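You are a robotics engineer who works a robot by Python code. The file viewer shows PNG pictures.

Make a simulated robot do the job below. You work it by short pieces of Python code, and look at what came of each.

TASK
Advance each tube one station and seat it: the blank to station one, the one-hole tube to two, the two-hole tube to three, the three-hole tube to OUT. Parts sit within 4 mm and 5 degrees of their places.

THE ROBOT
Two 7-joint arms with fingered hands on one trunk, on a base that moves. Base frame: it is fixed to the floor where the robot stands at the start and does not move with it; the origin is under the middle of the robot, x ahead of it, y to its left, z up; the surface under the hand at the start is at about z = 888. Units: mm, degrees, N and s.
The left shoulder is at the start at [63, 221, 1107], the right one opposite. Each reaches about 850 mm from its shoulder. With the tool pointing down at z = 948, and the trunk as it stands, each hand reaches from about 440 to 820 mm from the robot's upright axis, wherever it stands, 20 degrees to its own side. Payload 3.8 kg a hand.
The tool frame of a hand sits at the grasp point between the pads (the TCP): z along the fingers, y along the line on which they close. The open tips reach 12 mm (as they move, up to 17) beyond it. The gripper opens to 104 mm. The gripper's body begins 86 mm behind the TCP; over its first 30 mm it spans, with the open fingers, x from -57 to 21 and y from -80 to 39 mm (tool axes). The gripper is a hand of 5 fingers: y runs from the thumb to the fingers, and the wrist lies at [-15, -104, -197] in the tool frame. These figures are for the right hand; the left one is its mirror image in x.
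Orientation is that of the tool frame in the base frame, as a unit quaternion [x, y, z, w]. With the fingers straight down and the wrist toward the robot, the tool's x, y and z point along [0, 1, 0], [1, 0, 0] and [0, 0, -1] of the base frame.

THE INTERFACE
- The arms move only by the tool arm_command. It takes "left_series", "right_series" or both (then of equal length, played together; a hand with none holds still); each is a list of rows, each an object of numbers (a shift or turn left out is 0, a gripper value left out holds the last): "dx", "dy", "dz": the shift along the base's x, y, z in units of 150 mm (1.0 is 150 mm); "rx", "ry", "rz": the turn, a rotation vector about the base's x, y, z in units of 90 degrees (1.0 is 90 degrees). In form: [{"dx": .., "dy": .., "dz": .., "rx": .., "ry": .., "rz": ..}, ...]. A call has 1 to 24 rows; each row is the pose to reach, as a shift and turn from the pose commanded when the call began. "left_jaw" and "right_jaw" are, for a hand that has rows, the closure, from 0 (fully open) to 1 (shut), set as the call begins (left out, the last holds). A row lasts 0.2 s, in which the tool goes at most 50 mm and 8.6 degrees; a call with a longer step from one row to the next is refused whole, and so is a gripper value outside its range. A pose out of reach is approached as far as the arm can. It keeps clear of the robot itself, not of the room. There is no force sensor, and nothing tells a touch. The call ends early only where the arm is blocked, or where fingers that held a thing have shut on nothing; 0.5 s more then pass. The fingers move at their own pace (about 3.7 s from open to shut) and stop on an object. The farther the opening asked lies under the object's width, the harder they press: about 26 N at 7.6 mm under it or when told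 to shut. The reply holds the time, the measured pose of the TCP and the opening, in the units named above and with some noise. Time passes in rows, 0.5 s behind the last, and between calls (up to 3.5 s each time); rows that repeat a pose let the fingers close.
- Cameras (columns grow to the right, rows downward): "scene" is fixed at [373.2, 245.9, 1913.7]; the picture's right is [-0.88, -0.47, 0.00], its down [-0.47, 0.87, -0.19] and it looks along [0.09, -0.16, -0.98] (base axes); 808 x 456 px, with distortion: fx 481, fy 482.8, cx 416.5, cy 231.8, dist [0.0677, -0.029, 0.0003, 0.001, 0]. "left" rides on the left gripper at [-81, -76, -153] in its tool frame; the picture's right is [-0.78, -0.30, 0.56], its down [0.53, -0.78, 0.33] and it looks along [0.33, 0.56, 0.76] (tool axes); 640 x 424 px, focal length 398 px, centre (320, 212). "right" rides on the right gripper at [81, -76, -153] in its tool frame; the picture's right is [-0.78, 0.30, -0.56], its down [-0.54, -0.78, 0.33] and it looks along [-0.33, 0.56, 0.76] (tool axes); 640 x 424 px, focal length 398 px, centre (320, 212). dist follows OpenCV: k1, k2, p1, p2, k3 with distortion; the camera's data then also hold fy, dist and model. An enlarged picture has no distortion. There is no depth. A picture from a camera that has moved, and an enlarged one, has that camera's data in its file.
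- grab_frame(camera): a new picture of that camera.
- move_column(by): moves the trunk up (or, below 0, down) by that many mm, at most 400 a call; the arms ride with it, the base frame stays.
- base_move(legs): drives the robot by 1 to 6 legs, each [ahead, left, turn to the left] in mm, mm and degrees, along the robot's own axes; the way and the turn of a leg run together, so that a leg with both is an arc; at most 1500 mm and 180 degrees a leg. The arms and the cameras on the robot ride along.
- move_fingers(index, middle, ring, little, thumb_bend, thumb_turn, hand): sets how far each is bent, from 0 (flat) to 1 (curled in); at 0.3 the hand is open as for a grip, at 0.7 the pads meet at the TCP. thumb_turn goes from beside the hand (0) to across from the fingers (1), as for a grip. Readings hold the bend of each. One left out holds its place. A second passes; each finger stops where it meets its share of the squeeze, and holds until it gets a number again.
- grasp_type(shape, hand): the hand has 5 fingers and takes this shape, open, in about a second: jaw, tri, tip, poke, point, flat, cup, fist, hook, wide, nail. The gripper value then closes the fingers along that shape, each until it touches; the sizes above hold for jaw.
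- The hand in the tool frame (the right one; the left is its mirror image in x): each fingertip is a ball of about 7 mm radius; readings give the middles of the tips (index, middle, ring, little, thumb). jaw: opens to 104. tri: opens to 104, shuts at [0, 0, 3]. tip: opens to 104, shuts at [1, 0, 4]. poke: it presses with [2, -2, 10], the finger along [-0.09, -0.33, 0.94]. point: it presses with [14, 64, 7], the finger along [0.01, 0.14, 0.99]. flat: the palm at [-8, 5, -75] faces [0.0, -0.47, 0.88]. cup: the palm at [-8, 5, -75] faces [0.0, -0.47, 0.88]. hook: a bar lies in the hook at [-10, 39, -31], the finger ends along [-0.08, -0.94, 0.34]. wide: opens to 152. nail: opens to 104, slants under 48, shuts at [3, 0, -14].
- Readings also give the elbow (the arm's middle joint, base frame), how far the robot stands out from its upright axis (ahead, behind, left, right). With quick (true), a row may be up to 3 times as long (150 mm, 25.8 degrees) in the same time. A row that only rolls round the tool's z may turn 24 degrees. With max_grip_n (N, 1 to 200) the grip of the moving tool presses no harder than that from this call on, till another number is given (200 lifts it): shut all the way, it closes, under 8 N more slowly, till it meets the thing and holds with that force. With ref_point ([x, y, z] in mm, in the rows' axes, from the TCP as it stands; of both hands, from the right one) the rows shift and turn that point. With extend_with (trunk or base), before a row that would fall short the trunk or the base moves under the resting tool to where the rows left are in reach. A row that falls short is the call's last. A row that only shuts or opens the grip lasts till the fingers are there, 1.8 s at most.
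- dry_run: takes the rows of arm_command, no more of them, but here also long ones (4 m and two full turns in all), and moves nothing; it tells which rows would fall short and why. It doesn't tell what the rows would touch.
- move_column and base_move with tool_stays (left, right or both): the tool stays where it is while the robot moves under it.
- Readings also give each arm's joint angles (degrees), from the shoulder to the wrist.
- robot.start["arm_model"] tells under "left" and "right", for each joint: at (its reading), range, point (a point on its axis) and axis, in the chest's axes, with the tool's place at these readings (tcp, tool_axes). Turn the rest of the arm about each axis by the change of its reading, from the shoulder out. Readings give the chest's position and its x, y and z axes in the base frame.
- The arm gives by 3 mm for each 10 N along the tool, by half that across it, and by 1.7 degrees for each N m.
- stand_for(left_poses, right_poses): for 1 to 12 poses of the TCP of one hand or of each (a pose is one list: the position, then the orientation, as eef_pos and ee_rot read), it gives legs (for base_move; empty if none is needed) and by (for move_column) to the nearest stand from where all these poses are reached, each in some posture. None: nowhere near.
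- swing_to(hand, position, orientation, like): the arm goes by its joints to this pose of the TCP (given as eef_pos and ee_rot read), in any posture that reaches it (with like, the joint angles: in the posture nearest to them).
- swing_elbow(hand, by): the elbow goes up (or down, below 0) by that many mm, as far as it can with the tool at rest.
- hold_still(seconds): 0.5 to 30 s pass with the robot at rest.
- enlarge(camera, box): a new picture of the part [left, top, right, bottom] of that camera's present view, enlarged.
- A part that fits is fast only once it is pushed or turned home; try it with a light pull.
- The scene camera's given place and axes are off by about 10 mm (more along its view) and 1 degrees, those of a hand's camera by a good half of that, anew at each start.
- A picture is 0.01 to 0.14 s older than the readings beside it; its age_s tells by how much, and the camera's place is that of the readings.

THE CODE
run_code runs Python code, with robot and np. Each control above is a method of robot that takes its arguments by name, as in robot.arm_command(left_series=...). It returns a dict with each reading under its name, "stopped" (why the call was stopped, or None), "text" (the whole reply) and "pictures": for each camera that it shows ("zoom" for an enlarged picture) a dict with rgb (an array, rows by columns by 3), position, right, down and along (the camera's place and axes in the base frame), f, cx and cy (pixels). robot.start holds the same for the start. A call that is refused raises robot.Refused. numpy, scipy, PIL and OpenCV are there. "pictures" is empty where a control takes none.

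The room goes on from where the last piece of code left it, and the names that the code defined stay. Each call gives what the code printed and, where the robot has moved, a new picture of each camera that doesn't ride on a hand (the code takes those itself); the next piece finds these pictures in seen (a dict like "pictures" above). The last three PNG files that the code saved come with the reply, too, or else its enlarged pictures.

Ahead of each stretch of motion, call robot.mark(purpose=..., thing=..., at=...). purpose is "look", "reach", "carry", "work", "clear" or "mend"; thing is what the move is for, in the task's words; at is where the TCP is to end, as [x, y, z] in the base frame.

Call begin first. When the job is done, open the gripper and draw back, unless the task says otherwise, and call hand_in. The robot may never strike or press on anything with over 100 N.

Request:
begin()

```text
The code runs in /workdir/runs/start0.
time: 0.0
left_eef_pos: [445.1, 397.3, 1156.8]
left_ee_rot: [0.707, 0.707, 0.0, 0.001]
left_gripper_width: 103.9
left_shape: jaw
left_bend: [0.3, 0.3, 0.3, 0.3, 0.3, 0.97]
left_fingertips: [[-6.1, 57.5, 2.6], [11.6, 58.7, 3.9], [27.9, 59.4, -0.4], [42.7, 56.8, -19.2], [0.0, -58.7, 2.4]]
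left_joint angles: [73.9, 70.7, -10.5, 106.8, 77.4, -110.7, 20.7]
left_elbow: [167.7, 495.3, 1087.6]
right_eef_pos: [465.3, -85.2, 1178.5]
right_ee_rot: [0.707, 0.707, 0.0, 0.0]
right_gripper_width: 103.6
right_shape: jaw
right_bend: [0.3, 0.3, 0.3, 0.3, 0.3, 0.97]
right_fingertips: [[6.2, 57.6, 2.2], [-10.4, 59.3, 3.8], [-28.6, 58.4, 0.1], [-42.7, 56.4, -18.8], [0.5, -59.2, 2.0]]
right_joint angles: [112.7, 32.6, -55.0, 106.5, -105.8, 114.9, -116.1]
right_elbow: [315.6, -360.5, 1174.4]
trunk travel left (down, up): [-189.0, 268.0]
robot x, y, heading: [-2.6, -4.1, 0.1]
stands out: [542.0, 316.0, 567.0, 433.0]
chest position: [24.6, 0.3, 1113.8]
chest axes: [[0.9823, 0.0, -0.1871], [0.0, 1.0, -0.0001], [0.1871, 0.0001, 0.9823]]
at 0 s; pictures: scene
```

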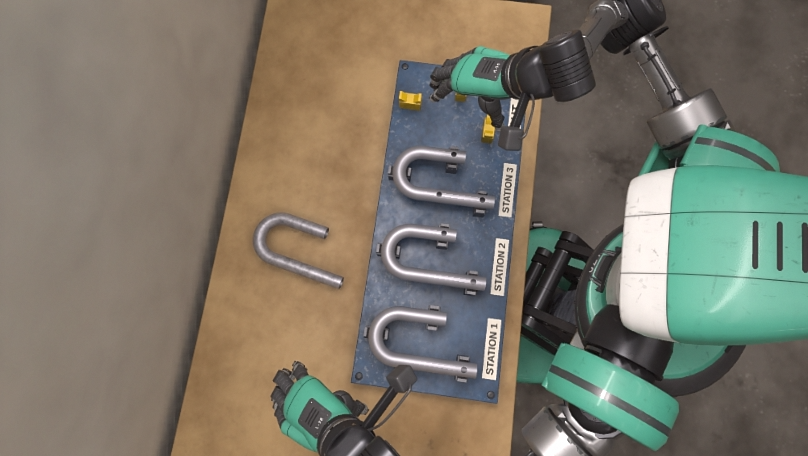

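```python
from PIL import Image
import json
print(robot.start.keys())
print(robot.start['arm_model'])
for k,v in robot.start['pictures']['scene'].items():
    if k!='rgb': print(k,v)
def save(p,name):
    Image.fromarray(p['rgb']).save(name)
z=robot.enlarge(camera='scene',box=[340,40,560,230]); 
for k,v in z['pictures']['zoom'].items():
    if k!='rgb': print(k,v)
    else: print(v.shape)
z1=z['pictures']['zoom']; save(z1,'z1.png')
z2=robot.enlarge(camera='scene',box=[330,210,550,410])['pictures']['zoom']; save(z2,'z2.png')
z3=robot.enlarge(camera='scene',box=[230,190,370,310])['pictures']['zoom']; save(z3,'z3.png')
```

```text
dict_keys(['stopped', 'text', 'time', 'left_eef_pos', 'left_ee_rot', 'left_gripper_width', 'left_shape', 'left_bend', 'left_fingertips', 'left_joint angles', 'left_elbow', 'right_eef_pos', 'right_ee_rot', 'right_gripper_width', 'right_shape', 'right_bend', 'right_fingertips', 'right_joint angles', 'right_elbow', 'trunk travel left (down, up)', 'robot x, y, heading', 'stands out', 'chest position', 'chest axes', 'pictures', 'arm_model'])
{'left': {'at': [73.88, 70.68, -10.46, 106.79, 77.42, -110.66, 20.67], 'range': [[-66.0, 170.0], [-23.0, 147.0], [-147.0, 147.0], [2.0, 144.0], [-164.0, 164.0], [-115.0, 115.0], [-172.0, 172.0]], 'point': [[39.7, 152.0, 0.2], [39.7, 221.0, 0.2], [67.5, 303.7, -7.8], [145.4, 494.8, 0.0], [192.4, 486.4, 98.0], [265.4, 412.7, 295.5], [306.1, 412.7, 258.5]], 'axis': [[0.0, -1.0, -0.0001], [0.2774, -0.0001, 0.9607], [-0.3178, -0.9437, 0.0917], [0.8412, -0.3252, -0.4319], [-0.327, 0.3302, -0.8855], [-0.237, -0.9357, -0.2614], [-0.7406, -0.0001, 0.6719]], 'slides': [False, False, False, False, False, False, False], 'tcp': [404.9, 397.7, 121.3], 'tool_axes': [[-0.0002, 1.0, 0.0], [0.9823, 0.0002, 0.1872], [0.1872, 0.0, -0.9823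]]}, 'right': {'at': [112.69, 32.58, -54.97, 106.49, -105.83, 114.88, -116.13], 'range': [[-66.0, 170.0], [-23.0, 147.0], [-147.0, 147.0], [2.0, 144.0], [-164.0, 164.0], [-115.0, 115.0], [-172.0, 172.0]], 'point': [[39.7, -152.2, 0.2], [39.7, -221.2, 0.2], [107.8, -268.4, 28.7], [272.1, -358.1, 115.9], [291.2, -282.1, 191.7], [281.6, -100.4, 320.8], [322.3, -100.4, 283.8]], 'axis': [[0.0, -1.0, -0.0001], [0.386, 0.0001, -0.9225], [0.7773, -0.5386, 0.3252], [-0.6012, -0.4837, 0.636], [-0.0431, 0.8144, 0.5787], [-0.6036, 0.4403, -0.6646], [0.7404, 0.0002, -0.6722]], 'slides': [False, False, False, False, False, False, False], 'tcp': [421.0, -85.4, 146.5], 'tool_axes': [[-0.0003, 1.0, 0.0001], [0.9824, 0.0003, 0.1867], [0.1867, 0.0001, -0.9824]]}}
position [ 373.2  245.9 1913.7]
right [-0.8809 -0.4733  0.    ]
down [-0.465   0.8655 -0.186 ]
along [ 0.088  -0.1638 -0.9826]
f 481.0
cx 416.5
cy 231.8
fy 482.8
dist [ 0.0677 -0.029   0.0003  0.001   0.    ]
model radial
age_s 0.03
position [ 373.2  245.9 1913.7]
right [-0.8809 -0.4733  0.    ]
down [-0.465   0.8655 -0.186 ]
along [ 0.088  -0.1638 -0.9826]
f 1168.2
cx 323.6
cy 459.5
age_s 0.03
(455, 808, 3)
at 0 s; pictures: z1.png, z2.png, z3.png
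```

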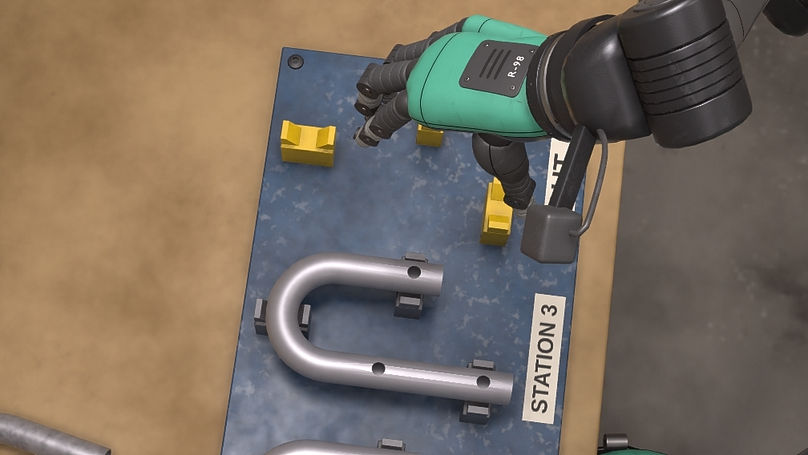

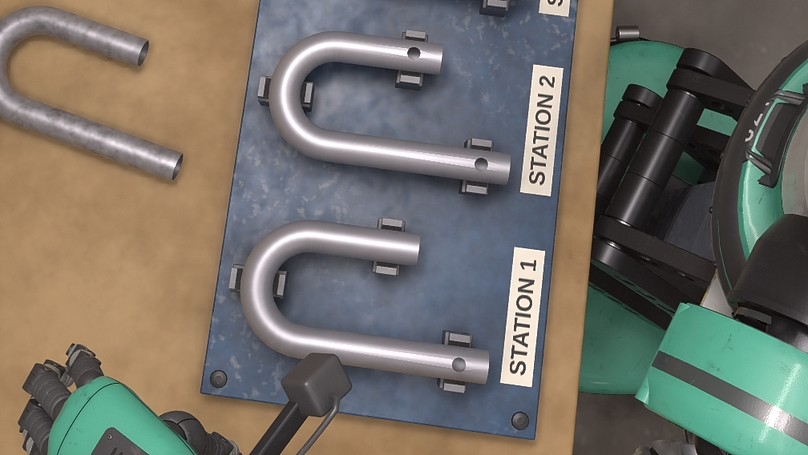

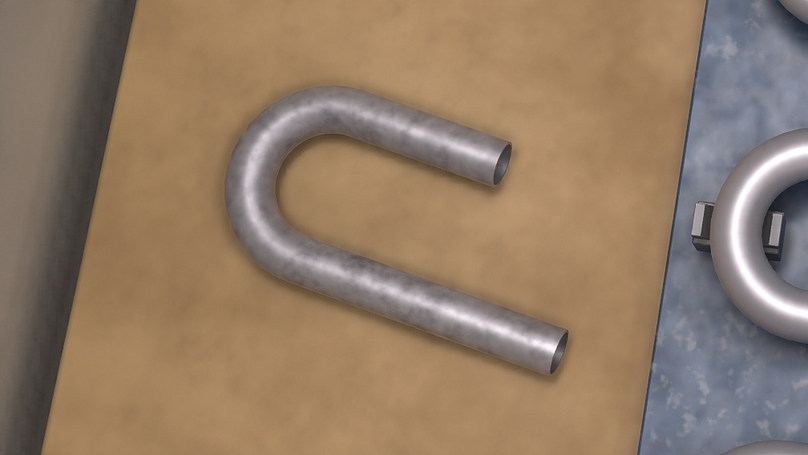

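```python
L0=robot.grab_frame(camera='left')['pictures']['left']; save(L0,'l0.png')
R0=robot.grab_frame(camera='right')['pictures']['right']; save(R0,'r0.png')
S0=robot.start['pictures']['scene']
for P in (L0,R0):
    print({k:v for k,v in P.items() if k!='rgb'})
```

```text
{'position': array([ 368.6,  317.6, 1310.1]), 'right': array([-0.2953, -0.7759, -0.5577]), 'down': array([-0.7772,  0.5344, -0.332 ]), 'along': array([ 0.5556,  0.3354, -0.7607]), 'f': 397.8, 'cx': 320.0, 'cy': 212.0, 'age_s': 0.024}
{'position': array([ 388.7,   -4.2, 1332.3]), 'right': array([ 0.2959, -0.776 ,  0.5569]), 'down': array([-0.7761, -0.5352, -0.3334]), 'along': array([ 0.5569, -0.3336, -0.7607]), 'f': 397.8, 'cx': 320.0, 'cy': 212.0, 'age_s': 0.025}
at 0 s; pictures: l0.png, r0.png
```

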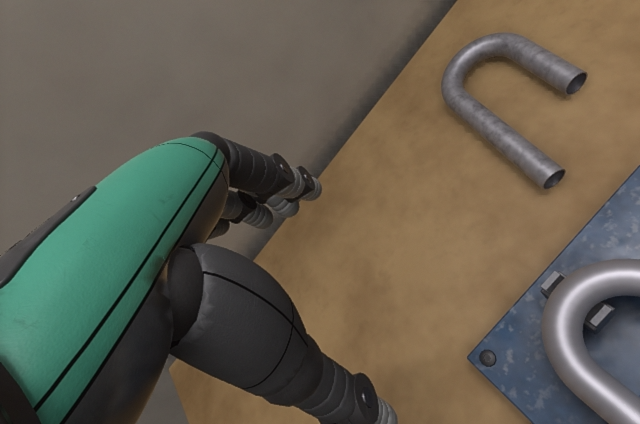

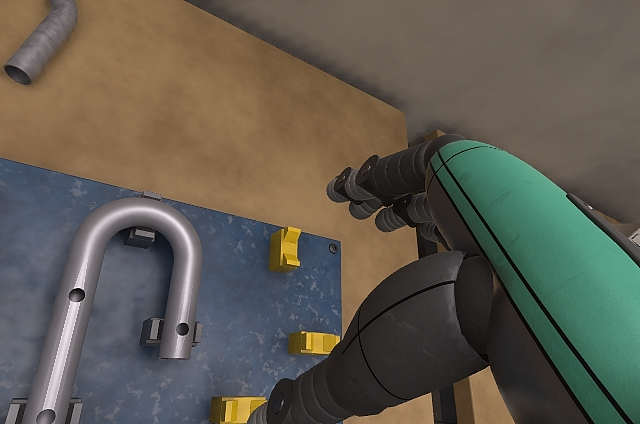

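```python
import cv2
from scipy.spatial.transform import Rotation as Rot
from scipy.optimize import least_squares
def axes(P):
    return np.array([P['right'],P['down'],P['along']])
def ray(P,u,v):
    x=(u-P['cx'])/P['f']; y=(v-P['cy'])/P.get('fy',P['f'])
    if 'dist' in P and P['dist'] is not None:
        K=np.array([[P['f'],0,P['cx']],[0,P['fy'],P['cy']],[0,0,1]])
        x,y=cv2.undistortPoints(np.array([[[u,v]]],float),K,np.array(P['dist'],float))[0,0]
    d=axes(P).T@np.array([x,y,1.]); return np.array(P['position'],float),d/np.linalg.norm(d)
def onz(P,u,v,z):
    o,d=ray(P,u,v); return o+d*(z-o[2])/d[2]
def proj(P,X):
    X=np.atleast_2d(X).astype(float); c=(X-P['position'])@axes(P).T
    if 'dist' in P and P['dist'] is not None:
        K=np.array([[P['f'],0,P['cx']],[0,P['fy'],P['cy']],[0,0,1]])
        return cv2.projectPoints(c,np.zeros(3),np.zeros(3),K,np.array(P['dist'],float))[0][:,0]
    return np.stack([P['cx']+P['f']*c[:,0]/c[:,2],P['cy']+P['f']*c[:,1]/c[:,2]],1)
def tri(*obs):
    A=np.zeros((3,3));b=np.zeros(3);rs=[]
    for P,u,v in obs:
        o,d=ray(P,u,v);M=np.eye(3)-np.outer(d,d);A+=M;b+=M@o;rs.append((o,M))
    X=np.linalg.solve(A,b)
    return X.round(1),[round(float(np.linalg.norm(M@(X-o))),1) for o,M in rs]
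def zoom(cam,box,name=None):
    P=robot.enlarge(camera=cam,box=box)['pictures']['zoom']
    if name: save(P,name)
    return P
np.set_printoptions(suppress=True,precision=2,linewidth=150)
Sa=zoom('scene',[385,55,535,155],'a.png')
Ra=zoom('right',[200,210,400,424],'b.png')
Rb=zoom('right',[0,180,250,424],'c.png')
for P in (Sa,Ra,Rb): print(P['rgb'].shape,P['f'],P['cx'],P['cy'])
```

```text
(455, 808, 3) 2221.3 204.6 806.7
(424, 640, 3) 788.2 359.6 4.0
(424, 640, 3) 691.3 556.1 55.6
at 0 s; pictures: a.png, b.png, c.png
```

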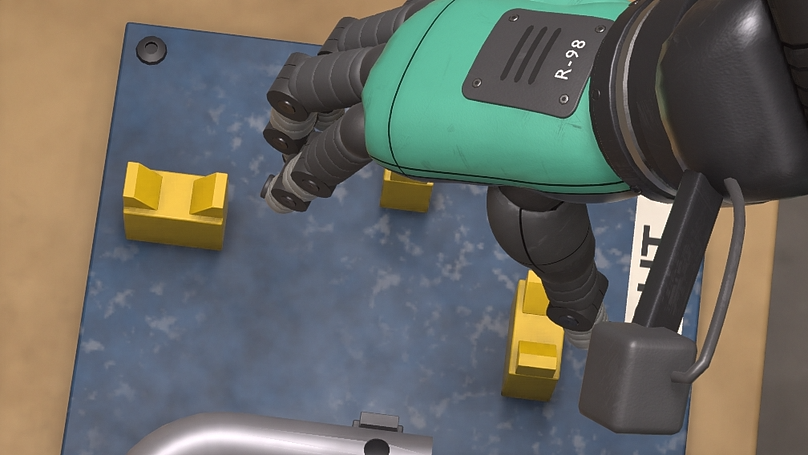

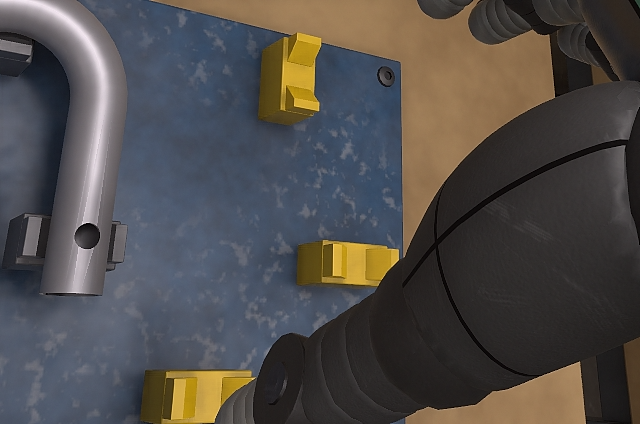

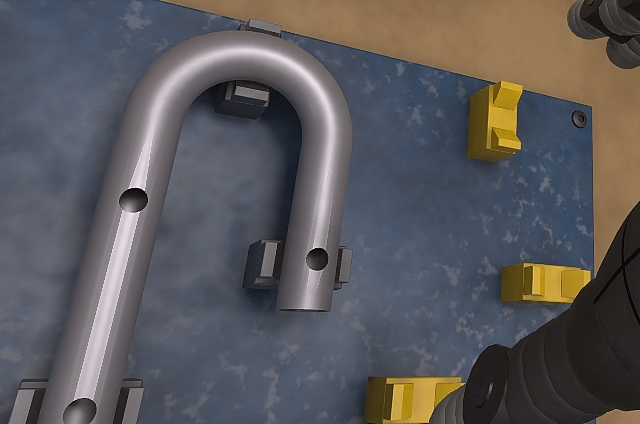

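```python
print('mid hole',tri((Rb,133,200),(z1,378,369)))
print('short hole',tri((Rb,316,259),(z1,414,272)))
print('long hole',tri((Rb,80,412),(z1,483,381)))
print('screw',tri((Rb,579,118),(z1,296,62)))
print('plate corner',tri((Ra,401,62),(Sa,127,23)))
print('screw L',tri((L0,488,358),(z2,219,379)))
print('plate corner L',tri((L0,468,358),(z2,201,392)))
print('blank long end',tri((L0,554,179),(z3,559,351)))
print('blank short end',tri((L0,576,84),(z3,503,163)),tri((L0,576,84),(R0,18,74)),tri((z3,503,163),(R0,18,74)))
for z in (888,900):
  print(z,[onz(*a,z) for a in [(z1,296,62),(z2,219,379),(z2,520,421)]])
La=zoom('left',[430,20,610,200],'a.png')
Lb=zoom('left',[450,240,640,424],'b.png')
Rc=zoom('right',[0,0,135,90],'c.png')
```

```text
mid hole (array([452. ,   4.3, 988. ]), [0.5, 0.5])
short hole (array([ 460.6,  -74.3, 1008.8]), [3.0, 3.0])
long hole (array([ 374.6,  -23.5, 1000.5]), [2.3, 2.3])
screw (array([ 667.4, -239.6,  900.4]), [6.6, 6.6])
plate corner (array([ 687.2, -250. ,  895.7]), [6.0, 6.0])
screw L (array([428. , 399. , 857.7]), [1.2, 1.2])
plate corner L (array([436.6, 417.6, 854.8]), [1.7, 1.7])
blank long end (array([559.8, 246.7, 855.4]), [0.0, 0.0])
blank short end (array([643.2, 167.3, 857.9]), [0.4, 0.4]) (array([631.4, 177.3, 889.2]), [6.0, 6.0]) (array([629.6, 171.3, 906.5]), [1.1, 1.1])
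888 [array([ 671.14, -252.96,  888.  ]), array([426.97, 393.56, 888.  ]), array([174.48, 298.59, 888.  ])]
900 [array([ 667.65, -247.13,  900.  ]), array([426.34, 391.83, 900.  ]), array([176.81, 297.97, 900.  ])]
at 0 s; pictures: a.png, b.png, c.png
```

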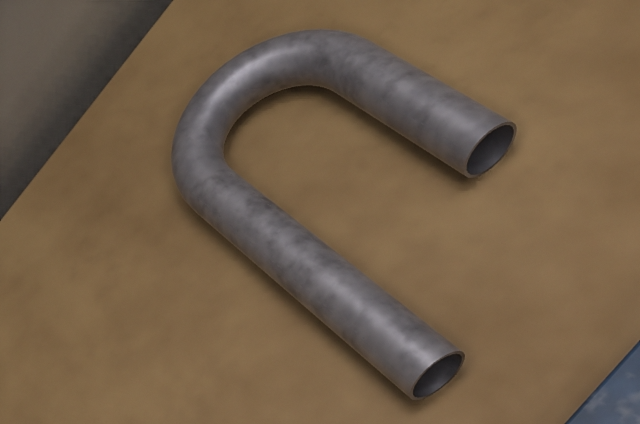

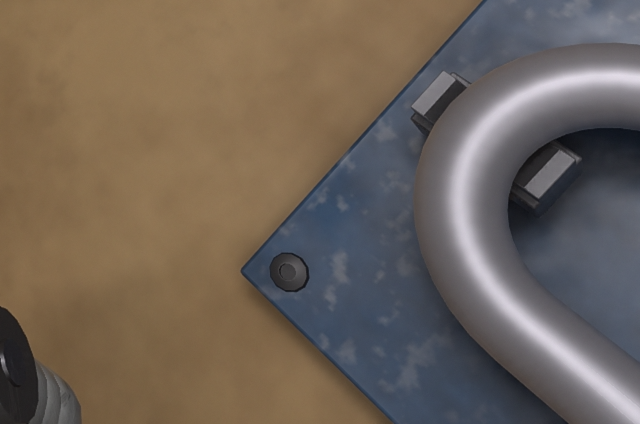

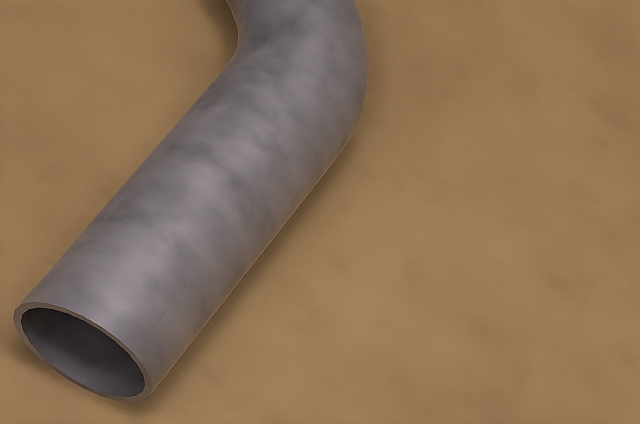

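```python
Rd=zoom('right',[232,214,339,285],'a.png')
Re=zoom('right',[262,308,369,379],'b.png')
Rf=zoom('right',[120,300,227,371],'c.png')
```

```text
at 0 s; pictures: a.png, b.png, c.png
```

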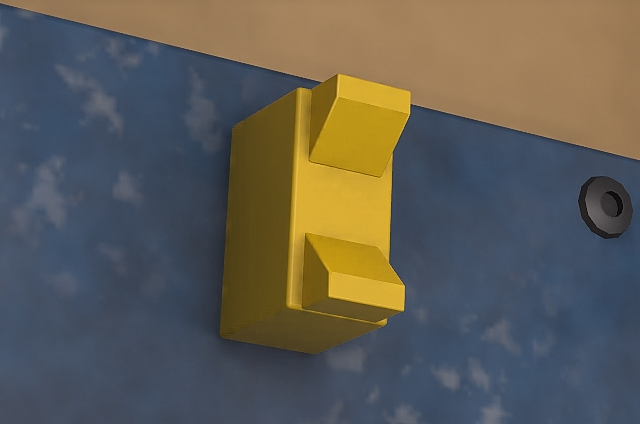

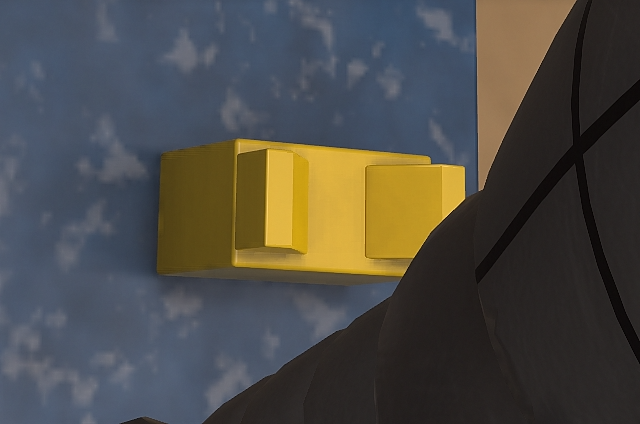

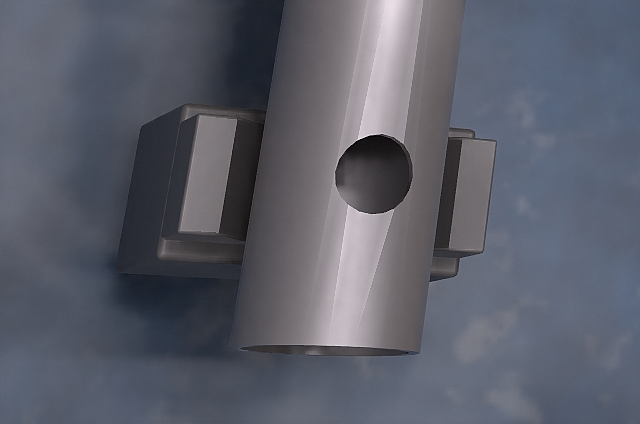

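```python
Sb=zoom('scene',[378,141,513,217],'a.png')
Sc=zoom('scene',[368,219,503,295],'b.png')
Sd=zoom('scene',[355,303,495,382],'c.png')
```

```text
at 0 s; pictures: a.png, b.png, c.png
```

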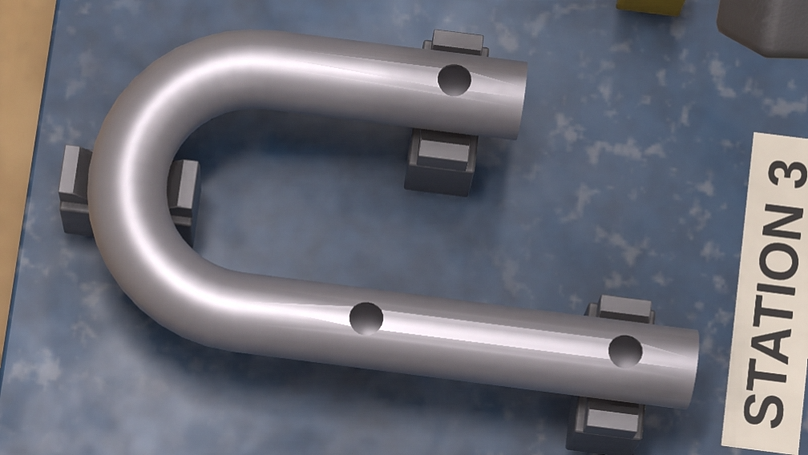

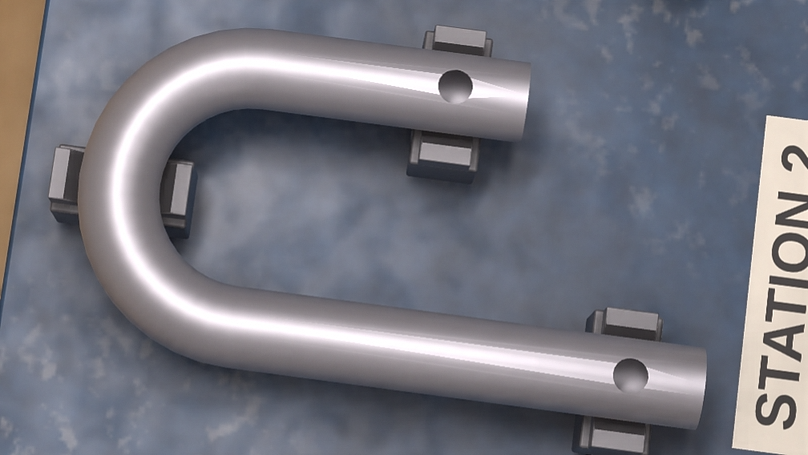

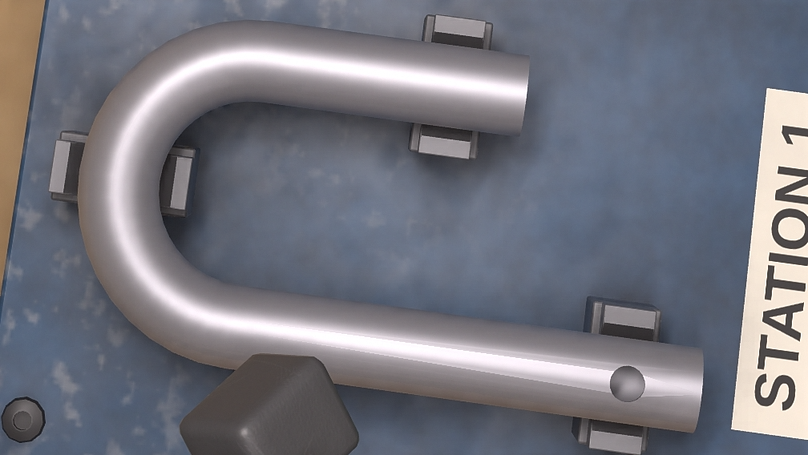

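```python
OBS=[]  # (cam, P, feature, u, v)
def ch(cam,P,k,typ,s,lst):
    for e,al,u,v in lst: OBS.append((cam,P,('c',k,typ,s,e,al),u,v))
def four(cam,P,k,typ,s,order,pts):
    ch(cam,P,k,typ,s,[(o[0],1 if o[1]=='+' else -1,*p) for o,p in zip(order.split(),pts)])
def st(P,k,rows):
    four('scene',P,k,'A',1,'o- i- o+ i+',rows[0]); four('scene',P,k,'A',-1,'i- o- i+ o+',rows[1])
    four('scene',P,k,'S',-1,'o+ o- i+ i-',rows[2]); four('scene',P,k,'S',1,'i+ i- o+ o-',rows[3])
    four('scene',P,k,'L',-1,'o+ o- i+ i-',rows[4]); four('scene',P,k,'L',1,'i+ i- o+ o-',rows[5])
st(Sb,3,[[(66,146),(81,147),(59,193),(74,195)],[(183,160),(199,161),(177,207),(193,209)],[(435,31),(484,35),(433,45),(483,50)],[(420,141),(469,146),(418,156),(468,161)],[(601,296),(651,301),(600,311),(650,316)],[(589,409),(639,414),(587,424),(638,430)]])
st(Sc,2,[[(56,148),(72,149),(49,197),(65,199)],[(176,163),(192,164),(170,212),(186,214)],[(436,25),(486,30),(434,41),(485,46)],[(422,144),(472,149),(420,160),(470,165)],[(607,308),(658,314),(605,324),(657,330)],[(594,429),(646,435),(592,446),(644,451)]])
st(Sd,1,[[(56,140),(71,141),(49,191),(64,193)],[(176,156),(192,157),(170,207),(186,209)],[(436,15),(486,21),(434,32),(484,37)],[(422,136),(472,142),(420,152),(470,158)],[(605,304),(657,311),(604,321),(655,328)],[(592,429),(644,436),(590,447),(642,453)]])
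four('scene',Sa,4,'A',1,'o- i- o+ i+',[(128,162),(140,163),(123,196),(135,197)])
four('scene',Sa,4,'A',-1,'i- o- i+ o+',[(216,173),(228,174),(212,206),(224,207)])
four('scene',Sa,4,'L',1,'i+ i- o+ o-',[(519,353),(557,357),(518,364),(556,368)])
four('right',Rd,4,'A',1,'o+ o- i+ i- b+ b-',[(338,74),(411,91),(337,97),(410,113),(309,161),(381,177)])
four('right',Rd,4,'A',-1,'i+ i- o+ o- b+ b-',[(329,272),(405,285),(328,297),(404,311),(305,233),(377,247)])
four('right',Re,4,'S',1,'o+ i+ o- i-',[(268,149),(293,151),(265,246),(291,248)])
four('right',Re,4,'S',-1,'i+ o+ b+ b-',[(442,165),(465,166),(366,165),(365,257)])
four('right',Rf,3,'S',1,'o+ i+ o- i-',[(198,115),(237,118),(179,232),(219,234)])
four('right',Rf,3,'S',-1,'i+ o+ i- o-',[(462,138),(497,140),(449,250),(484,251)])
four('right',Ra,4,'L',1,'o+ i+ o- i-',[(174,378),(186,378),(171,418),(183,418)])
four('left',Lb,1,'A',1,'o+ o- i+ i-',[(412,105),(445,70),(421,114),(455,79)])
four('left',Lb,1,'A',-1,'i+ i- o+ o-',[(525,187),(561,150),(537,198),(573,160)])
def ob(cam,P,f,u,v): OBS.append((cam,P,f,u,v))
ob('scene',Sa,('pc',1,-1),127,23); ob('right',Ra,('pc',1,-1),401,62)
ob('scene',z2,('pc',1,1),201,392); ob('left',Lb,('pc',1,1),242,271); ob('scene',z2,('pc',-1,1),535,439)
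ob('scene',Sa,('sc',1,-1),151,48); ob('right',Rd,('sc',1,-1),611,204); ob('scene',Sd,('sc',1,1),22,420); ob('left',Lb,('sc',1,1),288,271); ob('scene',z2,('sc',-1,1),520,421)
ob('left',La,('f','bl'),439,375); ob('scene',z3,('f','bl'),559,351)
ob('left',La,('f','bs'),491,149); ob('scene',z3,('f','bs'),503,163); ob('right',Rc,('f','bs'),82,352)
ob('scene',Sb,('f','h1'),366,319); ob('right',Rb,('f','h1'),133,200)
ob('scene',Sb,('f','h2'),454,80); ob('right',Rf,('f','h2'),374,174)
ob('scene',Sb,('f','h3'),625,351)
ob('right',Rb,('f','h3'),80,413)
PAR=dict(x0=400,y0=270,th=20.5,pitch=160,R=45,la=120,sa=60,wo=22,wi=17,wb=8,t=8,zt=950,zb=935,zp=895,
  pa=-50,pb=-240,ha=150,hb=360,sha=135,shb=345,zs=900,
  bl_x=555,bl_y=246,bl_z=900,bs_x=631,bs_y=172,bs_z=900,h1_x=455,h1_y=0,h1_z=965,h2_x=462,h2_y=-80,h2_z=965,h3_x=375,h3_y=-25,h3_z=965)
for c in ('scene','left','right'):
    for i in range(6): PAR[f'{c}{i}']=0.
def corr(cam,P,p):
    Q=dict(P); A=axes(P); dR=Rot.from_rotvec(np.radians([p[f'{cam}{i}'] for i in (3,4,5)])).as_matrix()
    Q['position']=np.array(P['position'])+A.T@np.array([p[f'{cam}{i}'] for i in range(3)])
    B=dR.T@A; Q['right'],Q['down'],Q['along']=B; return Q
def fix(p,a,b,z,k=1):
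    t=np.radians(p['th']); b=b-(k-1)*p['pitch']
    return np.array([p['x0']+a*np.cos(t)-b*np.sin(t),p['y0']+a*np.sin(t)+b*np.cos(t),z])
def feat(p,f):
    if f[0]=='c':
        _,k,typ,s,e,al=f; w=s*p['w'+e]; z=p['zb'] if e=='b' else p['zt']
        if typ=='A': return fix(p,p['R']+w,al*p['t'],z,k)
        if typ=='L': return fix(p,-p['la']+al*p['t'],p['R']+w,z,k)
        return fix(p,-p['sa']+al*p['t'],-p['R']+w,z,k)
    if f[0]=='pc': return fix(p,p['pa']+f[1]*p['ha'],p['pb']+f[2]*p['hb'],p['zp'])
    if f[0]=='sc': return fix(p,p['pa']+f[1]*p['sha'],p['pb']+f[2]*p['shb'],p['zs'])
    return np.array([p[f[1]+'_'+c] for c in 'xyz'])
def resid(p):
    cache={}; r=[]
    for cam,P,f,u,v in OBS:
        if id(P) not in cache: cache[id(P)]=corr(cam,P,p)
        r.append(proj(cache[id(P)],feat(p,f))[0]-[u,v])
    return np.array(r)
def BA(extra=lambda p:[],show=True):
    global PAR
    keys=list(PAR)
    def fun(x):
        p=dict(zip(keys,x)); r=list(resid(p).ravel()/1.0)
        for c,sp,sr in (('scene',8,.7),('left',4,.4),('right',4,.4)):
            r+= [p[f'{c}{i}']/(sp*(1.5 if i==2 else 1)) for i in range(3)]+[p[f'{c}{i}']/sr for i in (3,4,5)]
        r+=[(p['bl_z']-p['bs_z'])/.2,(p['h1_z']-p['h2_z'])/.3,(p['h1_z']-p['h3_z'])/.3]
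        return np.array(r+list(extra(p)))
    s=least_squares(fun,np.array([PAR[k] for k in keys],float),loss='soft_l1',f_scale=2.)
    PAR=dict(zip(keys,s.x)); sd=np.sqrt(np.diag(np.linalg.pinv(s.jac.T@s.jac)))
    if show:
        print(', '.join(f'{k}={v:.2f}±{e:.2f}' for k,v,e in zip(keys,s.x,sd)))
        r=resid(PAR); print('rms',np.sqrt((r**2).mean()))
        for o,e in zip(OBS,r):
            if np.linalg.norm(e)>3: print(o[0],o[2:],e)
BA()
```

```text
x0=395.74±3.35, y0=289.56±3.60, th=20.74±0.30, pitch=169.46±2.53, R=44.78±0.67, la=134.62±2.01, sa=64.91±0.97, wo=23.71±0.36, wi=18.14±0.27, wb=7.64±0.16, t=8.77±0.13, zt=930.09±7.96, zb=918.70±8.11, zp=887.56±8.77, pa=-64.83±1.03, pb=-254.45±3.81, ha=148.64±2.29, hb=358.08±5.42, sha=134.91±2.06, shb=344.38±5.18, zs=890.27±8.61, bl_x=557.13±4.65, bl_y=252.10±3.49, bl_z=877.45±8.88, bs_x=639.16±5.56, bs_y=174.70±3.30, bs_z=877.47±8.88, h1_x=457.73±3.73, h1_y=-0.79±3.72, h1_z=947.14±7.84, h2_x=470.75±3.96, h2_y=-91.82±4.66, h2_z=947.13±7.84, h3_x=373.99±3.37, h3_y=-32.82±4.02, h3_z=947.16±7.84, scene0=0.53±3.75, scene1=1.44±3.04, scene2=2.63±8.47, scene3=-0.14±0.07, scene4=-0.28±0.15, scene5=0.00±0.29, left0=-1.33±3.26, left1=-0.42±3.21, left2=-1.57±4.28, left3=0.46±0.27, left4=-0.64±0.32, left5=0.06±0.26, right0=-0.01±3.24, right1=0.82±3.20, right2=2.32±4.31, right3=-0.30±0.19, right4=0.43±0.15, right5=-0.64±0.24
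rms 0.8851701095850908
right (('c', 4, 'A', 1, 'i', -1), 410, 113) [-0.01  3.2 ]
right (('c', 4, 'A', -1, 'i', 1), 329, 272) [ 1.27 -3.25]
left (('c', 1, 'A', 1, 'i', 1), 421, 114) [3.71 2.17]
left (('c', 1, 'A', -1, 'i', -1), 561, 150) [-2.37 -2.02]
at 0 s; pictures: none, as the robot has not moved
```

```python
state=dict(robot.start)
def Rdown(yaw,tilt=0.):
    # tool y along azimuth yaw, z down; tilt about tool x
    t=np.radians(yaw); y=np.array([np.cos(t),np.sin(t),0]); z=np.array([0,0,-1.]); x=np.cross(y,z)
    return Rot.from_matrix(np.stack([x,y,z],1))*Rot.from_euler('x',tilt,degrees=True)
def row(p0,R0_,p,R):
    d=(np.array(p)-p0)/150; rv=np.degrees((R*R0_.inv()).as_rotvec())/90
    return dict(dx=float(d[0]),dy=float(d[1]),dz=float(d[2]),rx=float(rv[0]),ry=float(rv[1]),rz=float(rv[2]))
CMD={h:(np.array(state[h+'_eef_pos'],float),Rot.from_quat(state[h+'_ee_rot'])) for h in ('left','right')}
def dry(h,poses):
    r=robot.dry_run(**{h+'_series':[row(*CMD[h],p,R) for p,R in poses]}); print(r['text']); return r
p=PAR; th=p['th']
G=lambda k,dz=0: fix(p,-38,p['R'],937+dz,k)
print([G(k) for k in (1,2,3,4)])
Rr=Rdown(th+90); Rl=Rdown(th-90)
r=dry('right',[(G(3,100),Rr),(G(3),Rr),(G(3,50),Rr),(G(4,50),Rr),(G(4),Rr),(G(4,60),Rr),(G(2,60),Rr),(G(2),Rr),(G(2,50),Rr),(G(3,50),Rr),(G(3),Rr),(G(3,60),Rr),(G(1,60),Rr),(G(1),Rr),(G(1,60),Rr)])
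print(r.keys())
B=np.array([660,318,882.]); Rb_=Rdown(33-90)
r=dry('left',[(G(1,100),Rl),(G(1),Rl),(G(1,50),Rl),(G(2,50),Rl),(G(2),Rl),(G(2,60),Rl),(B+[0,0,100],Rb_),(B,Rb_),(B+[0,0,100],Rb_),(G(1,50),Rl),(G(1),Rl)])
```

```text
[array([344.35, 317.98, 937.  ]), array([404.35, 159.5 , 937.  ]), array([464.35,   1.02, 937.  ]), array([ 524.35, -157.46,  937.  ])]
right hand would fall short: row 1, 2, 3, 4, 5, 6, 7, 8, 9, 10, 11, 12, 13, 14, 15 (row 1: joint 7 at its end (1 is at the shoulder); short by 74.0 mm and 50.0 degrees; another posture of the arm reaches the last pose; with extend_with the robot looks for a place from which the rows are in reach)
right fingertips at the last pose, as now bent (base frame): [[318.0, 370.0, 995.0], [334.0, 377.0, 994.0], [350.0, 383.0, 998.0], [365.0, 386.0, 1017.0], [366.0, 263.0, 996.0]]
dict_keys(['stopped', 'text', 'right hand would fall short', 'right fingertips at the last pose, as now bent (base frame)', 'pictures'])
every row is in reach
left fingertips at the last pose, as now bent (base frame): [[359.0, 262.0, 935.0], [375.0, 267.0, 934.0], [392.0, 272.0, 938.0], [405.0, 280.0, 957.0], [323.0, 374.0, 936.0]]
at 0 s; pictures: scene
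```

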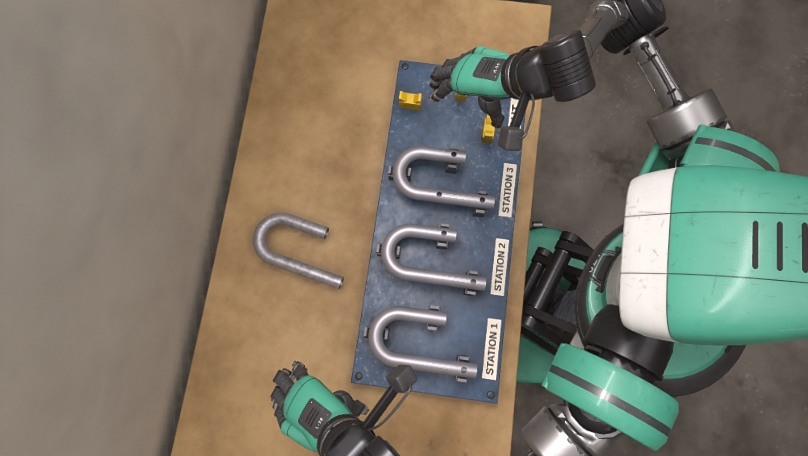

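```python
r=dry('left',[(G(3,100),Rl),(G(3),Rl),(G(3,50),Rl),(G(4,50),Rl),(G(4),Rl),(G(4,60),Rl),(G(2,60),Rl),(G(2),Rl),(G(2,50),Rl),(G(3,50),Rl),(G(3),Rl),(G(3,60),Rl),(G(1,60),Rl),(G(1),Rl),(G(1,60),Rl),(G(2,50),Rl),(G(2),Rl),(G(2,60),Rl),(B+[0,0,100],Rb_),(B,Rb_),(B+[0,0,100],Rb_),(G(1,50),Rl),(G(1),Rl)])
r=dry('right',[([465,-420,1178],CMD['right'][1])])
r=dry('right',[([445,-400,1160],CMD['right'][1])])
r=dry('right',[([430,-420,1178],Rdown(-20))])
AM=robot.start['arm_model']
def FK(h,q,st_):
    m=AM[h]; T=np.eye(4); pts=[]
    for i in range(7):
        P_=np.array(m['point'][i]); ax=np.array(m['axis'][i]); pts.append((T@np.r_[P_,1])[:3])
        Rm=Rot.from_rotvec(ax/np.linalg.norm(ax)*np.radians(q[i]-m['at'][i])).as_matrix()
        D=np.eye(4);D[:3,:3]=Rm;D[:3,3]=P_-Rm@P_; T=T@D
    C=np.array(st_['chest axes']).T; c0=np.array(st_['chest position'])
    return c0+C@(T@np.r_[m['tcp'],1])[:3], C@T[:3,:3]@np.array(m['tool_axes']).T, [c0+C@x for x in pts]
def IK(h,pos,R,q0,st_):
    lo,hi=np.array(AM[h]['range']).T
    def f(q):
        a,b,_=FK(h,q,st_); return np.r_[a-pos,300*(Rot.from_matrix(b)*R.inv()).as_rotvec(),0.02*(q-q0)]
    s=least_squares(f,np.clip(q0,lo+.01,hi-.01),bounds=(lo,hi)); return s.x,np.linalg.norm(s.fun[:6])
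from scipy.spatial.transform import Slerp
print(FK('left',state['left_joint angles'],state)); print(FK('right',state['right_joint angles'],state))
q=np.array(state['left_joint angles']); cur=CMD['left']
for pos,R in [(G(3,100),Rl),(G(3),Rl),(G(4),Rl),(G(2),Rl),(G(1),Rl),(B,Rb_),(G(1),Rl)]:
    sl=Slerp([0,1],Rot.concatenate([cur[1],R]))
    for t in np.linspace(0,1,11)[1:]:
        q,e=IK('left',cur[0]*(1-t)+pos*t,sl(t),q,state)
    cur=(pos,R); print(pos,q,round(e,1),FK('left',q,state)[2][3],FK('left',q,state)[2][5])
```

```text
left hand would fall short: row 4, 5, 6 (row 4: the arm would meet the other arm; short by 30.0 mm and 0.0 degrees; another posture of the arm reaches the last pose; with extend_with the robot looks for a place from which the rows are in reach)
left fingertips at the last pose, as now bent (base frame): [[359.0, 262.0, 935.0], [375.0, 267.0, 934.0], [392.0, 272.0, 938.0], [405.0, 280.0, 957.0], [323.0, 374.0, 936.0]]
every row is in reach
right fingertips at the last pose, as now bent (base frame): [[523.0, -414.0, 1176.0], [524.0, -431.0, 1175.0], [524.0, -448.0, 1179.0], [522.0, -463.0, 1198.0], [406.0, -420.0, 1177.0]]
every row is in reach
right fingertips at the last pose, as now bent (base frame): [[503.0, -394.0, 1158.0], [504.0, -411.0, 1157.0], [504.0, -428.0, 1161.0], [502.0, -443.0, 1180.0], [386.0, -400.0, 1159.0]]
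every row is in reach
right fingertips at the last pose, as now bent (base frame): [[487.0, -434.0, 1176.0], [482.0, -451.0, 1175.0], [476.0, -467.0, 1179.0], [469.0, -480.0, 1198.0], [375.0, -400.0, 1177.0]]
(array([ 444.9 ,  398.13, 1157.05]), array([[-0.,  1., -0.],
       [ 1.,  0.,  0.],
       [ 0., -0., -1.]]), [array([  63.63,  152.3 , 1106.55]), array([  63.63,  221.3 , 1106.55]), array([  89.42,  304.01, 1093.5 ]), array([ 167.36,  495.13, 1086.61]), array([ 231.89,  486.7 , 1174.07]), array([ 340.6 ,  412.94, 1354.36]), array([ 373.63,  413.  , 1310.37])])
(array([ 465.48,  -85.23, 1178.79]), array([[ 0.,  1., -0.],
       [ 1., -0., -0.],
       [-0., -0., -1.]]), [array([  63.63, -151.9 , 1106.58]), array([  63.63, -220.9 , 1106.59]), array([ 135.84, -268.12, 1121.86]), array([ 313.52, -357.87, 1176.8 ]), array([ 346.49, -281.84, 1247.64]), array([ 361.27, -100.08, 1376.15]), array([ 394.3 , -100.12, 1332.17])])
[ 464.35    1.02 1037.  ] [ 77.53  24.32 -40.7  107.4   77.43 -95.16  -0.5 ] 0.0 [ 324.25  324.03 1019.03] [ 441.45  104.01 1234.22]
[464.35   1.02 937.  ] [ 64.98  29.19 -45.07 112.06  70.18 -85.53  -4.85] 0.0 [290.89 345.5  968.48] [ 441.45  104.01 1134.22]
[ 524.35 -157.46  937.  ] [ 77.61   1.03 -55.05  78.45  61.34 -78.81  -6.31] 0.0 [ 339.12  202.35 1007.15] [ 501.45  -54.47 1134.22]
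[404.35 159.5  937.  ] [ 43.17  60.45 -20.8  129.05  90.51 -81.43 -17.39] 0.0 [169.02 470.17 992.13] [ 381.46  262.49 1134.22]
[344.35 317.98 937.  ] [ -2.6   55.04  37.16 127.85 100.75 -99.47 -41.37] 0.0 [ 51.3  470.89 952.63] [ 321.47  420.99 1134.21]
[660. 318. 882.] [ 72.33  33.68 -25.96  50.95  72.15 -86.47 -57.38] 0.0 [ 296.26  372.49 1010.83] [ 615.75  413.81 1079.2 ]
[344.35 317.98 937.  ] [   3.86   49.57   34.56  127.85   97.17 -105.51  -40.39] 0.0 [ 66.6  454.5  928.37] [ 321.47  420.99 1134.21]
at 0 s; pictures: scene
```

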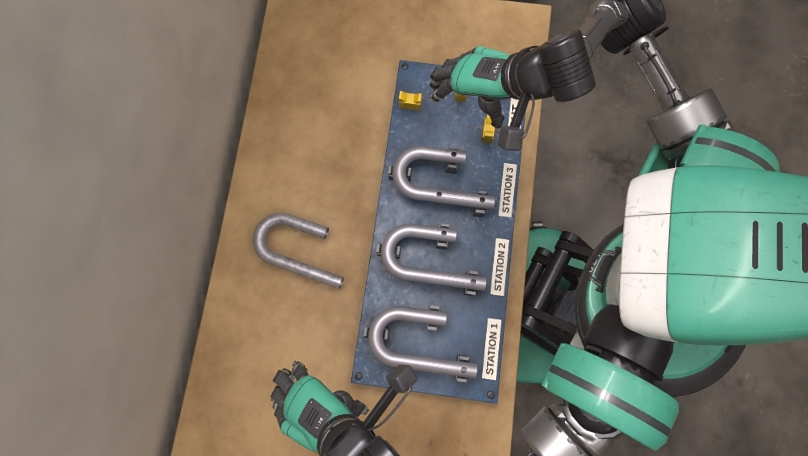

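```python
for up in (0,80,130):
    s2=dict(state); s2['chest position']=np.array(state['chest position'])+[0,0,up]
    q=np.array(state['left_joint angles']); cur=(CMD['left'][0]+[0,0,up],CMD['left'][1]); print('up',up)
    for pos,R in [(G(3,100),Rl),(G(3),Rl),(G(4),Rl),(G(2),Rl),(G(1),Rl),(B,Rb_),(G(1),Rl)]:
        sl=Slerp([0,1],Rot.concatenate([cur[1],R]))
        for t in np.linspace(0,1,11)[1:]:
            q,e=IK('left',cur[0]*(1-t)+pos*t,sl(t),q,s2)
        cur=(pos,R); print(pos,q,round(e,1),FK('left',q,s2)[2][3])
print(robot.stand_for(left_poses=[list(map(float,np.r_[pp,R.as_quat()])) for pp,R in [(G(3),Rl),(G(4),Rl),(G(2),Rl),(G(1),Rl),(B,Rb_)]])['text'])
Lh=zoom('left',[200,130,360,240],'a.png')
Sl=zoom('scene',[260,350,430,456],'b.png')
Sr=zoom('scene',[540,0,808,200],'c.png')
```

```text
up 0
[ 464.35    1.02 1037.  ] [ 77.53  24.32 -40.7  107.4   77.43 -95.16  -0.5 ] 0.0 [ 324.25  324.03 1019.03]
[464.35   1.02 937.  ] [ 64.98  29.19 -45.07 112.06  70.18 -85.53  -4.85] 0.0 [290.89 345.5  968.48]
[ 524.35 -157.46  937.  ] [ 77.61   1.03 -55.05  78.45  61.34 -78.81  -6.31] 0.0 [ 339.12  202.35 1007.15]
[404.35 159.5  937.  ] [ 43.17  60.45 -20.8  129.05  90.51 -81.43 -17.39] 0.0 [169.02 470.17 992.13]
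[344.35 317.98 937.  ] [ -2.6   55.04  37.16 127.85 100.75 -99.47 -41.37] 0.0 [ 51.3  470.89 952.63]
[660. 318. 882.] [ 72.33  33.68 -25.96  50.95  72.15 -86.47 -57.38] 0.0 [ 296.26  372.49 1010.83]
[344.35 317.98 937.  ] [   3.86   49.57   34.56  127.85   97.17 -105.51  -40.39] 0.0 [ 66.6  454.5  928.37]
up 80
[ 464.35    1.02 1037.  ] [ 66.75  27.8  -43.41 111.61  71.14 -88.23  -4.07] 0.0 [ 297.58  339.54 1054.56]
[464.35   1.02 937.  ] [ 55.73  31.15 -48.2  111.47  63.83 -77.48  -9.64] 0.0 [ 262.2   353.52 1015.61]
[ 524.35 -157.46  937.  ] [ 68.75   1.79 -56.91  77.82  55.89 -72.62  -9.94] 0.0 [ 320.31  205.73 1045.1 ]
[404.35 159.5  937.  ] [ 35.06  65.5  -28.46 128.39  85.11 -67.68 -23.18] 0.0 [ 142.41  481.2  1075.26]
[344.35 317.98 937.  ] [ 38.58 113.34 -48.75 127.17 136.48 -44.11 -73.31] 0.0 [  36.42  498.2  1279.95]
[660. 318. 882.] [ 72.67  37.95 -47.24  45.68  89.99 -72.15 -62.83] 0.0 [ 287.96  383.79 1089.54]
[344.35 317.98 937.  ] [ 47.19 110.8  -55.17 127.17 131.6  -46.79 -69.67] 0.0 [  29.12  502.87 1261.8 ]
up 130
[ 464.35    1.02 1037.  ] [ 60.3   29.21 -45.   112.29  66.88 -83.66  -6.99] 0.0 [ 278.84  345.61 1080.46]
[464.35   1.02 937.  ] [ 50.43  31.31 -49.75 109.15  60.14 -72.39 -13.18] 0.0 [ 245.04  353.79 1047.68]
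[ 524.35 -157.46  937.  ] [ 63.71   1.47 -57.52  75.3   52.84 -68.29 -13.13] 0.0 [ 306.65  203.91 1072.94]
[404.35 159.5  937.  ] [ 31.37  65.38 -33.28 125.84  80.91 -61.28 -26.56] 0.0 [ 134.76  480.02 1117.64]
[344.35 317.98 937.  ] [ 30.64 108.78 -48.95 124.64 133.69 -38.14 -76.43] 0.0 [  57.12  504.91 1311.77]
[660. 318. 882.] [ 70.88  34.36 -48.28  38.04  91.38 -68.23 -69.2 ] 0.0 [ 293.2   367.93 1127.31]
[344.35 317.98 937.  ] [ 39.4  106.72 -55.91 124.64 129.23 -40.43 -73.23] 0.0 [  49.16  507.98 1297.7 ]
legs: [[0.0, 75.0, 0.0], [0.0, 0.0, -15.0]]
by: 0.0
at 0 s; pictures: scene, a.png, b.png, c.png
```

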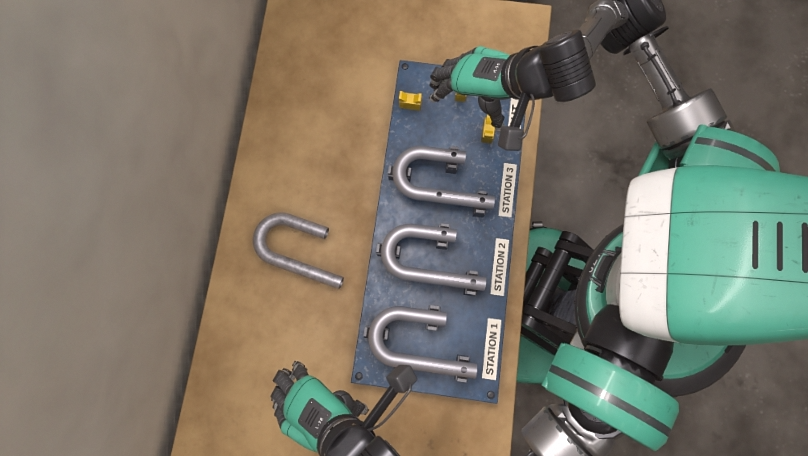

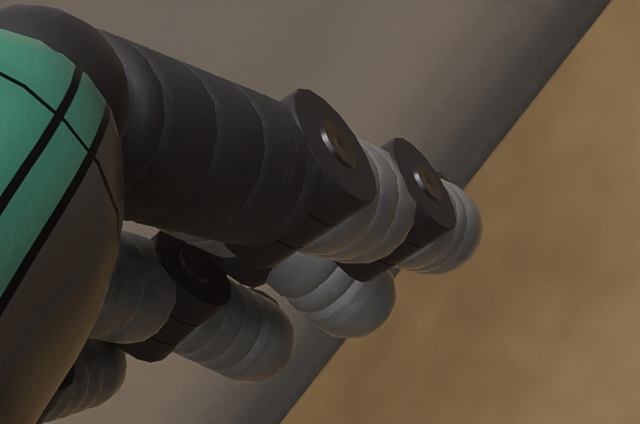

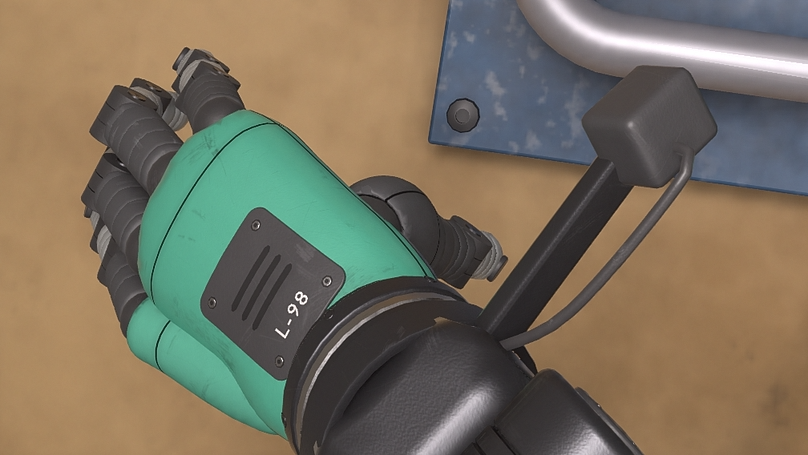

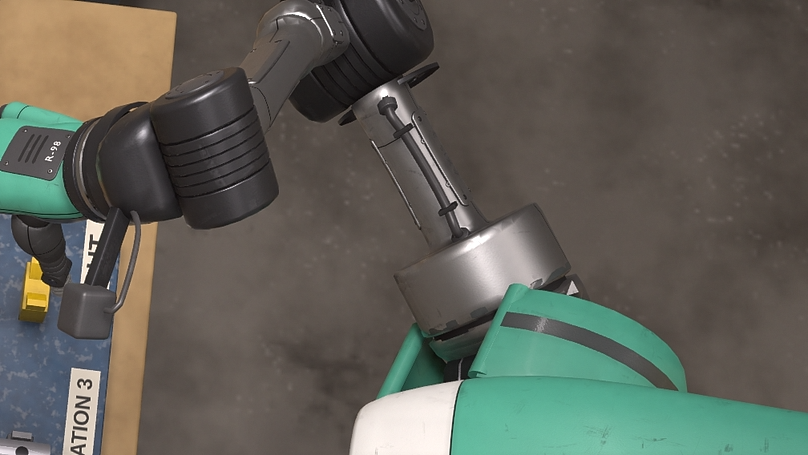

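```python
def show(r,keys=('stopped','time','left_eef_pos','left_ee_rot','left_gripper_width','left_bend','left_fingertips','left_joint angles','left_elbow','right_eef_pos','right_elbow','chest position','robot x, y, heading')):
    for k in keys: print(k,r.get(k))
robot.mark(purpose='reach',thing='three-hole tube',at=[float(x) for x in G(3)])
state=robot.move_column(by=120); show(state); print(state['chest axes'],state['right_ee_rot'],state['right_joint angles'])
L1=robot.grab_frame(camera='left')['pictures']['left']; save(L1,'a.png')
R1=robot.grab_frame(camera='right')['pictures']['right']; save(R1,'b.png')
```

```text
stopped None
time 2.0
left_eef_pos [444.6, 397.0, 1276.5]
left_ee_rot [0.707, 0.707, -0.001, 0.0]
left_gripper_width 103.9
left_bend [0.3, 0.3, 0.3, 0.3, 0.3, 0.97]
left_fingertips [[-6.1, 57.5, 2.6], [11.6, 58.7, 3.9], [27.9, 59.4, -0.4], [42.7, 56.8, -19.2], [0.0, -58.7, 2.4]]
left_joint angles [68.4, 63.0, -12.5, 101.7, 69.0, -111.4, 17.3]
left_elbow [163.8, 475.7, 1202.3]
right_eef_pos [466.5, -86.0, 1297.6]
right_elbow [268.0, -362.7, 1322.3]
chest position [-12.0, -0.2, 1238.1]
robot x, y, heading [-2.6, -4.1, 0.1]
[[0.9983, 0.0, -0.0591], [0.0, 1.0, -0.0001], [0.0591, 0.0001, 0.9983]] [0.707, 0.707, -0.002, -0.001] [110.7, 34.6, -65.4, 101.1, -103.7, 105.6, -118.9]
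at 2 s; pictures: scene, a.png, b.png
```

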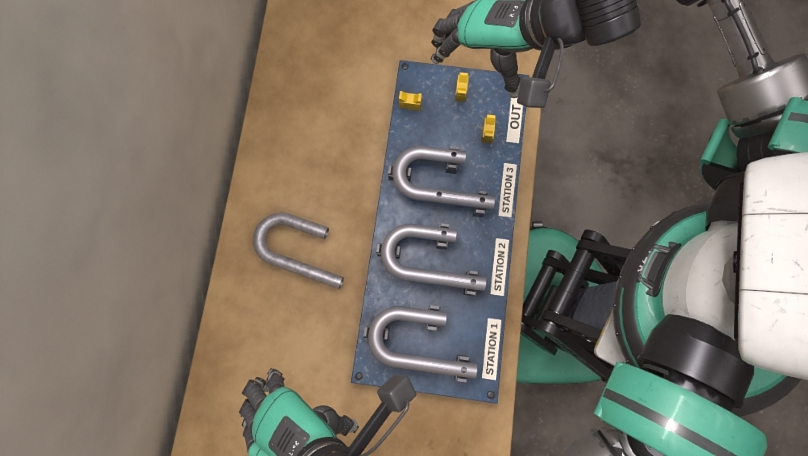

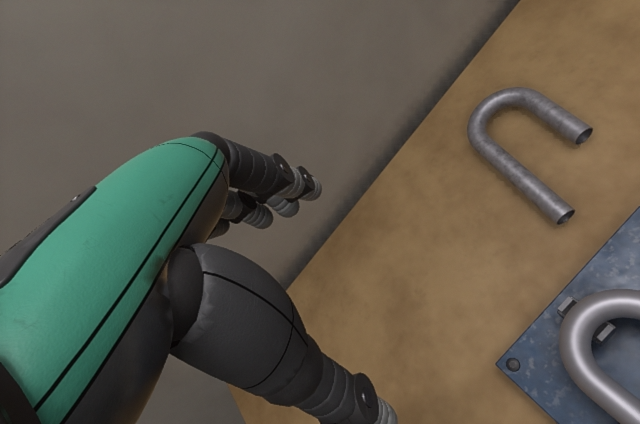

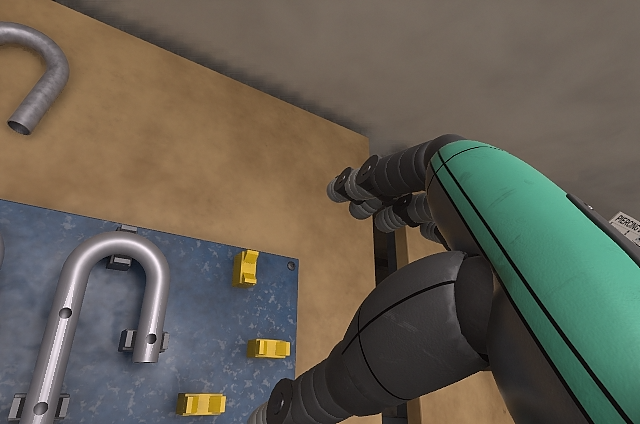

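```python
_=zoom('right',[540,190,640,270],'a.png')
Rg=zoom('right',[300,100,640,424],'b.png')
Se=zoom('scene',[385,60,535,150],'c.png')
```

```text
at 2 s; pictures: a.png, b.png, c.png
```

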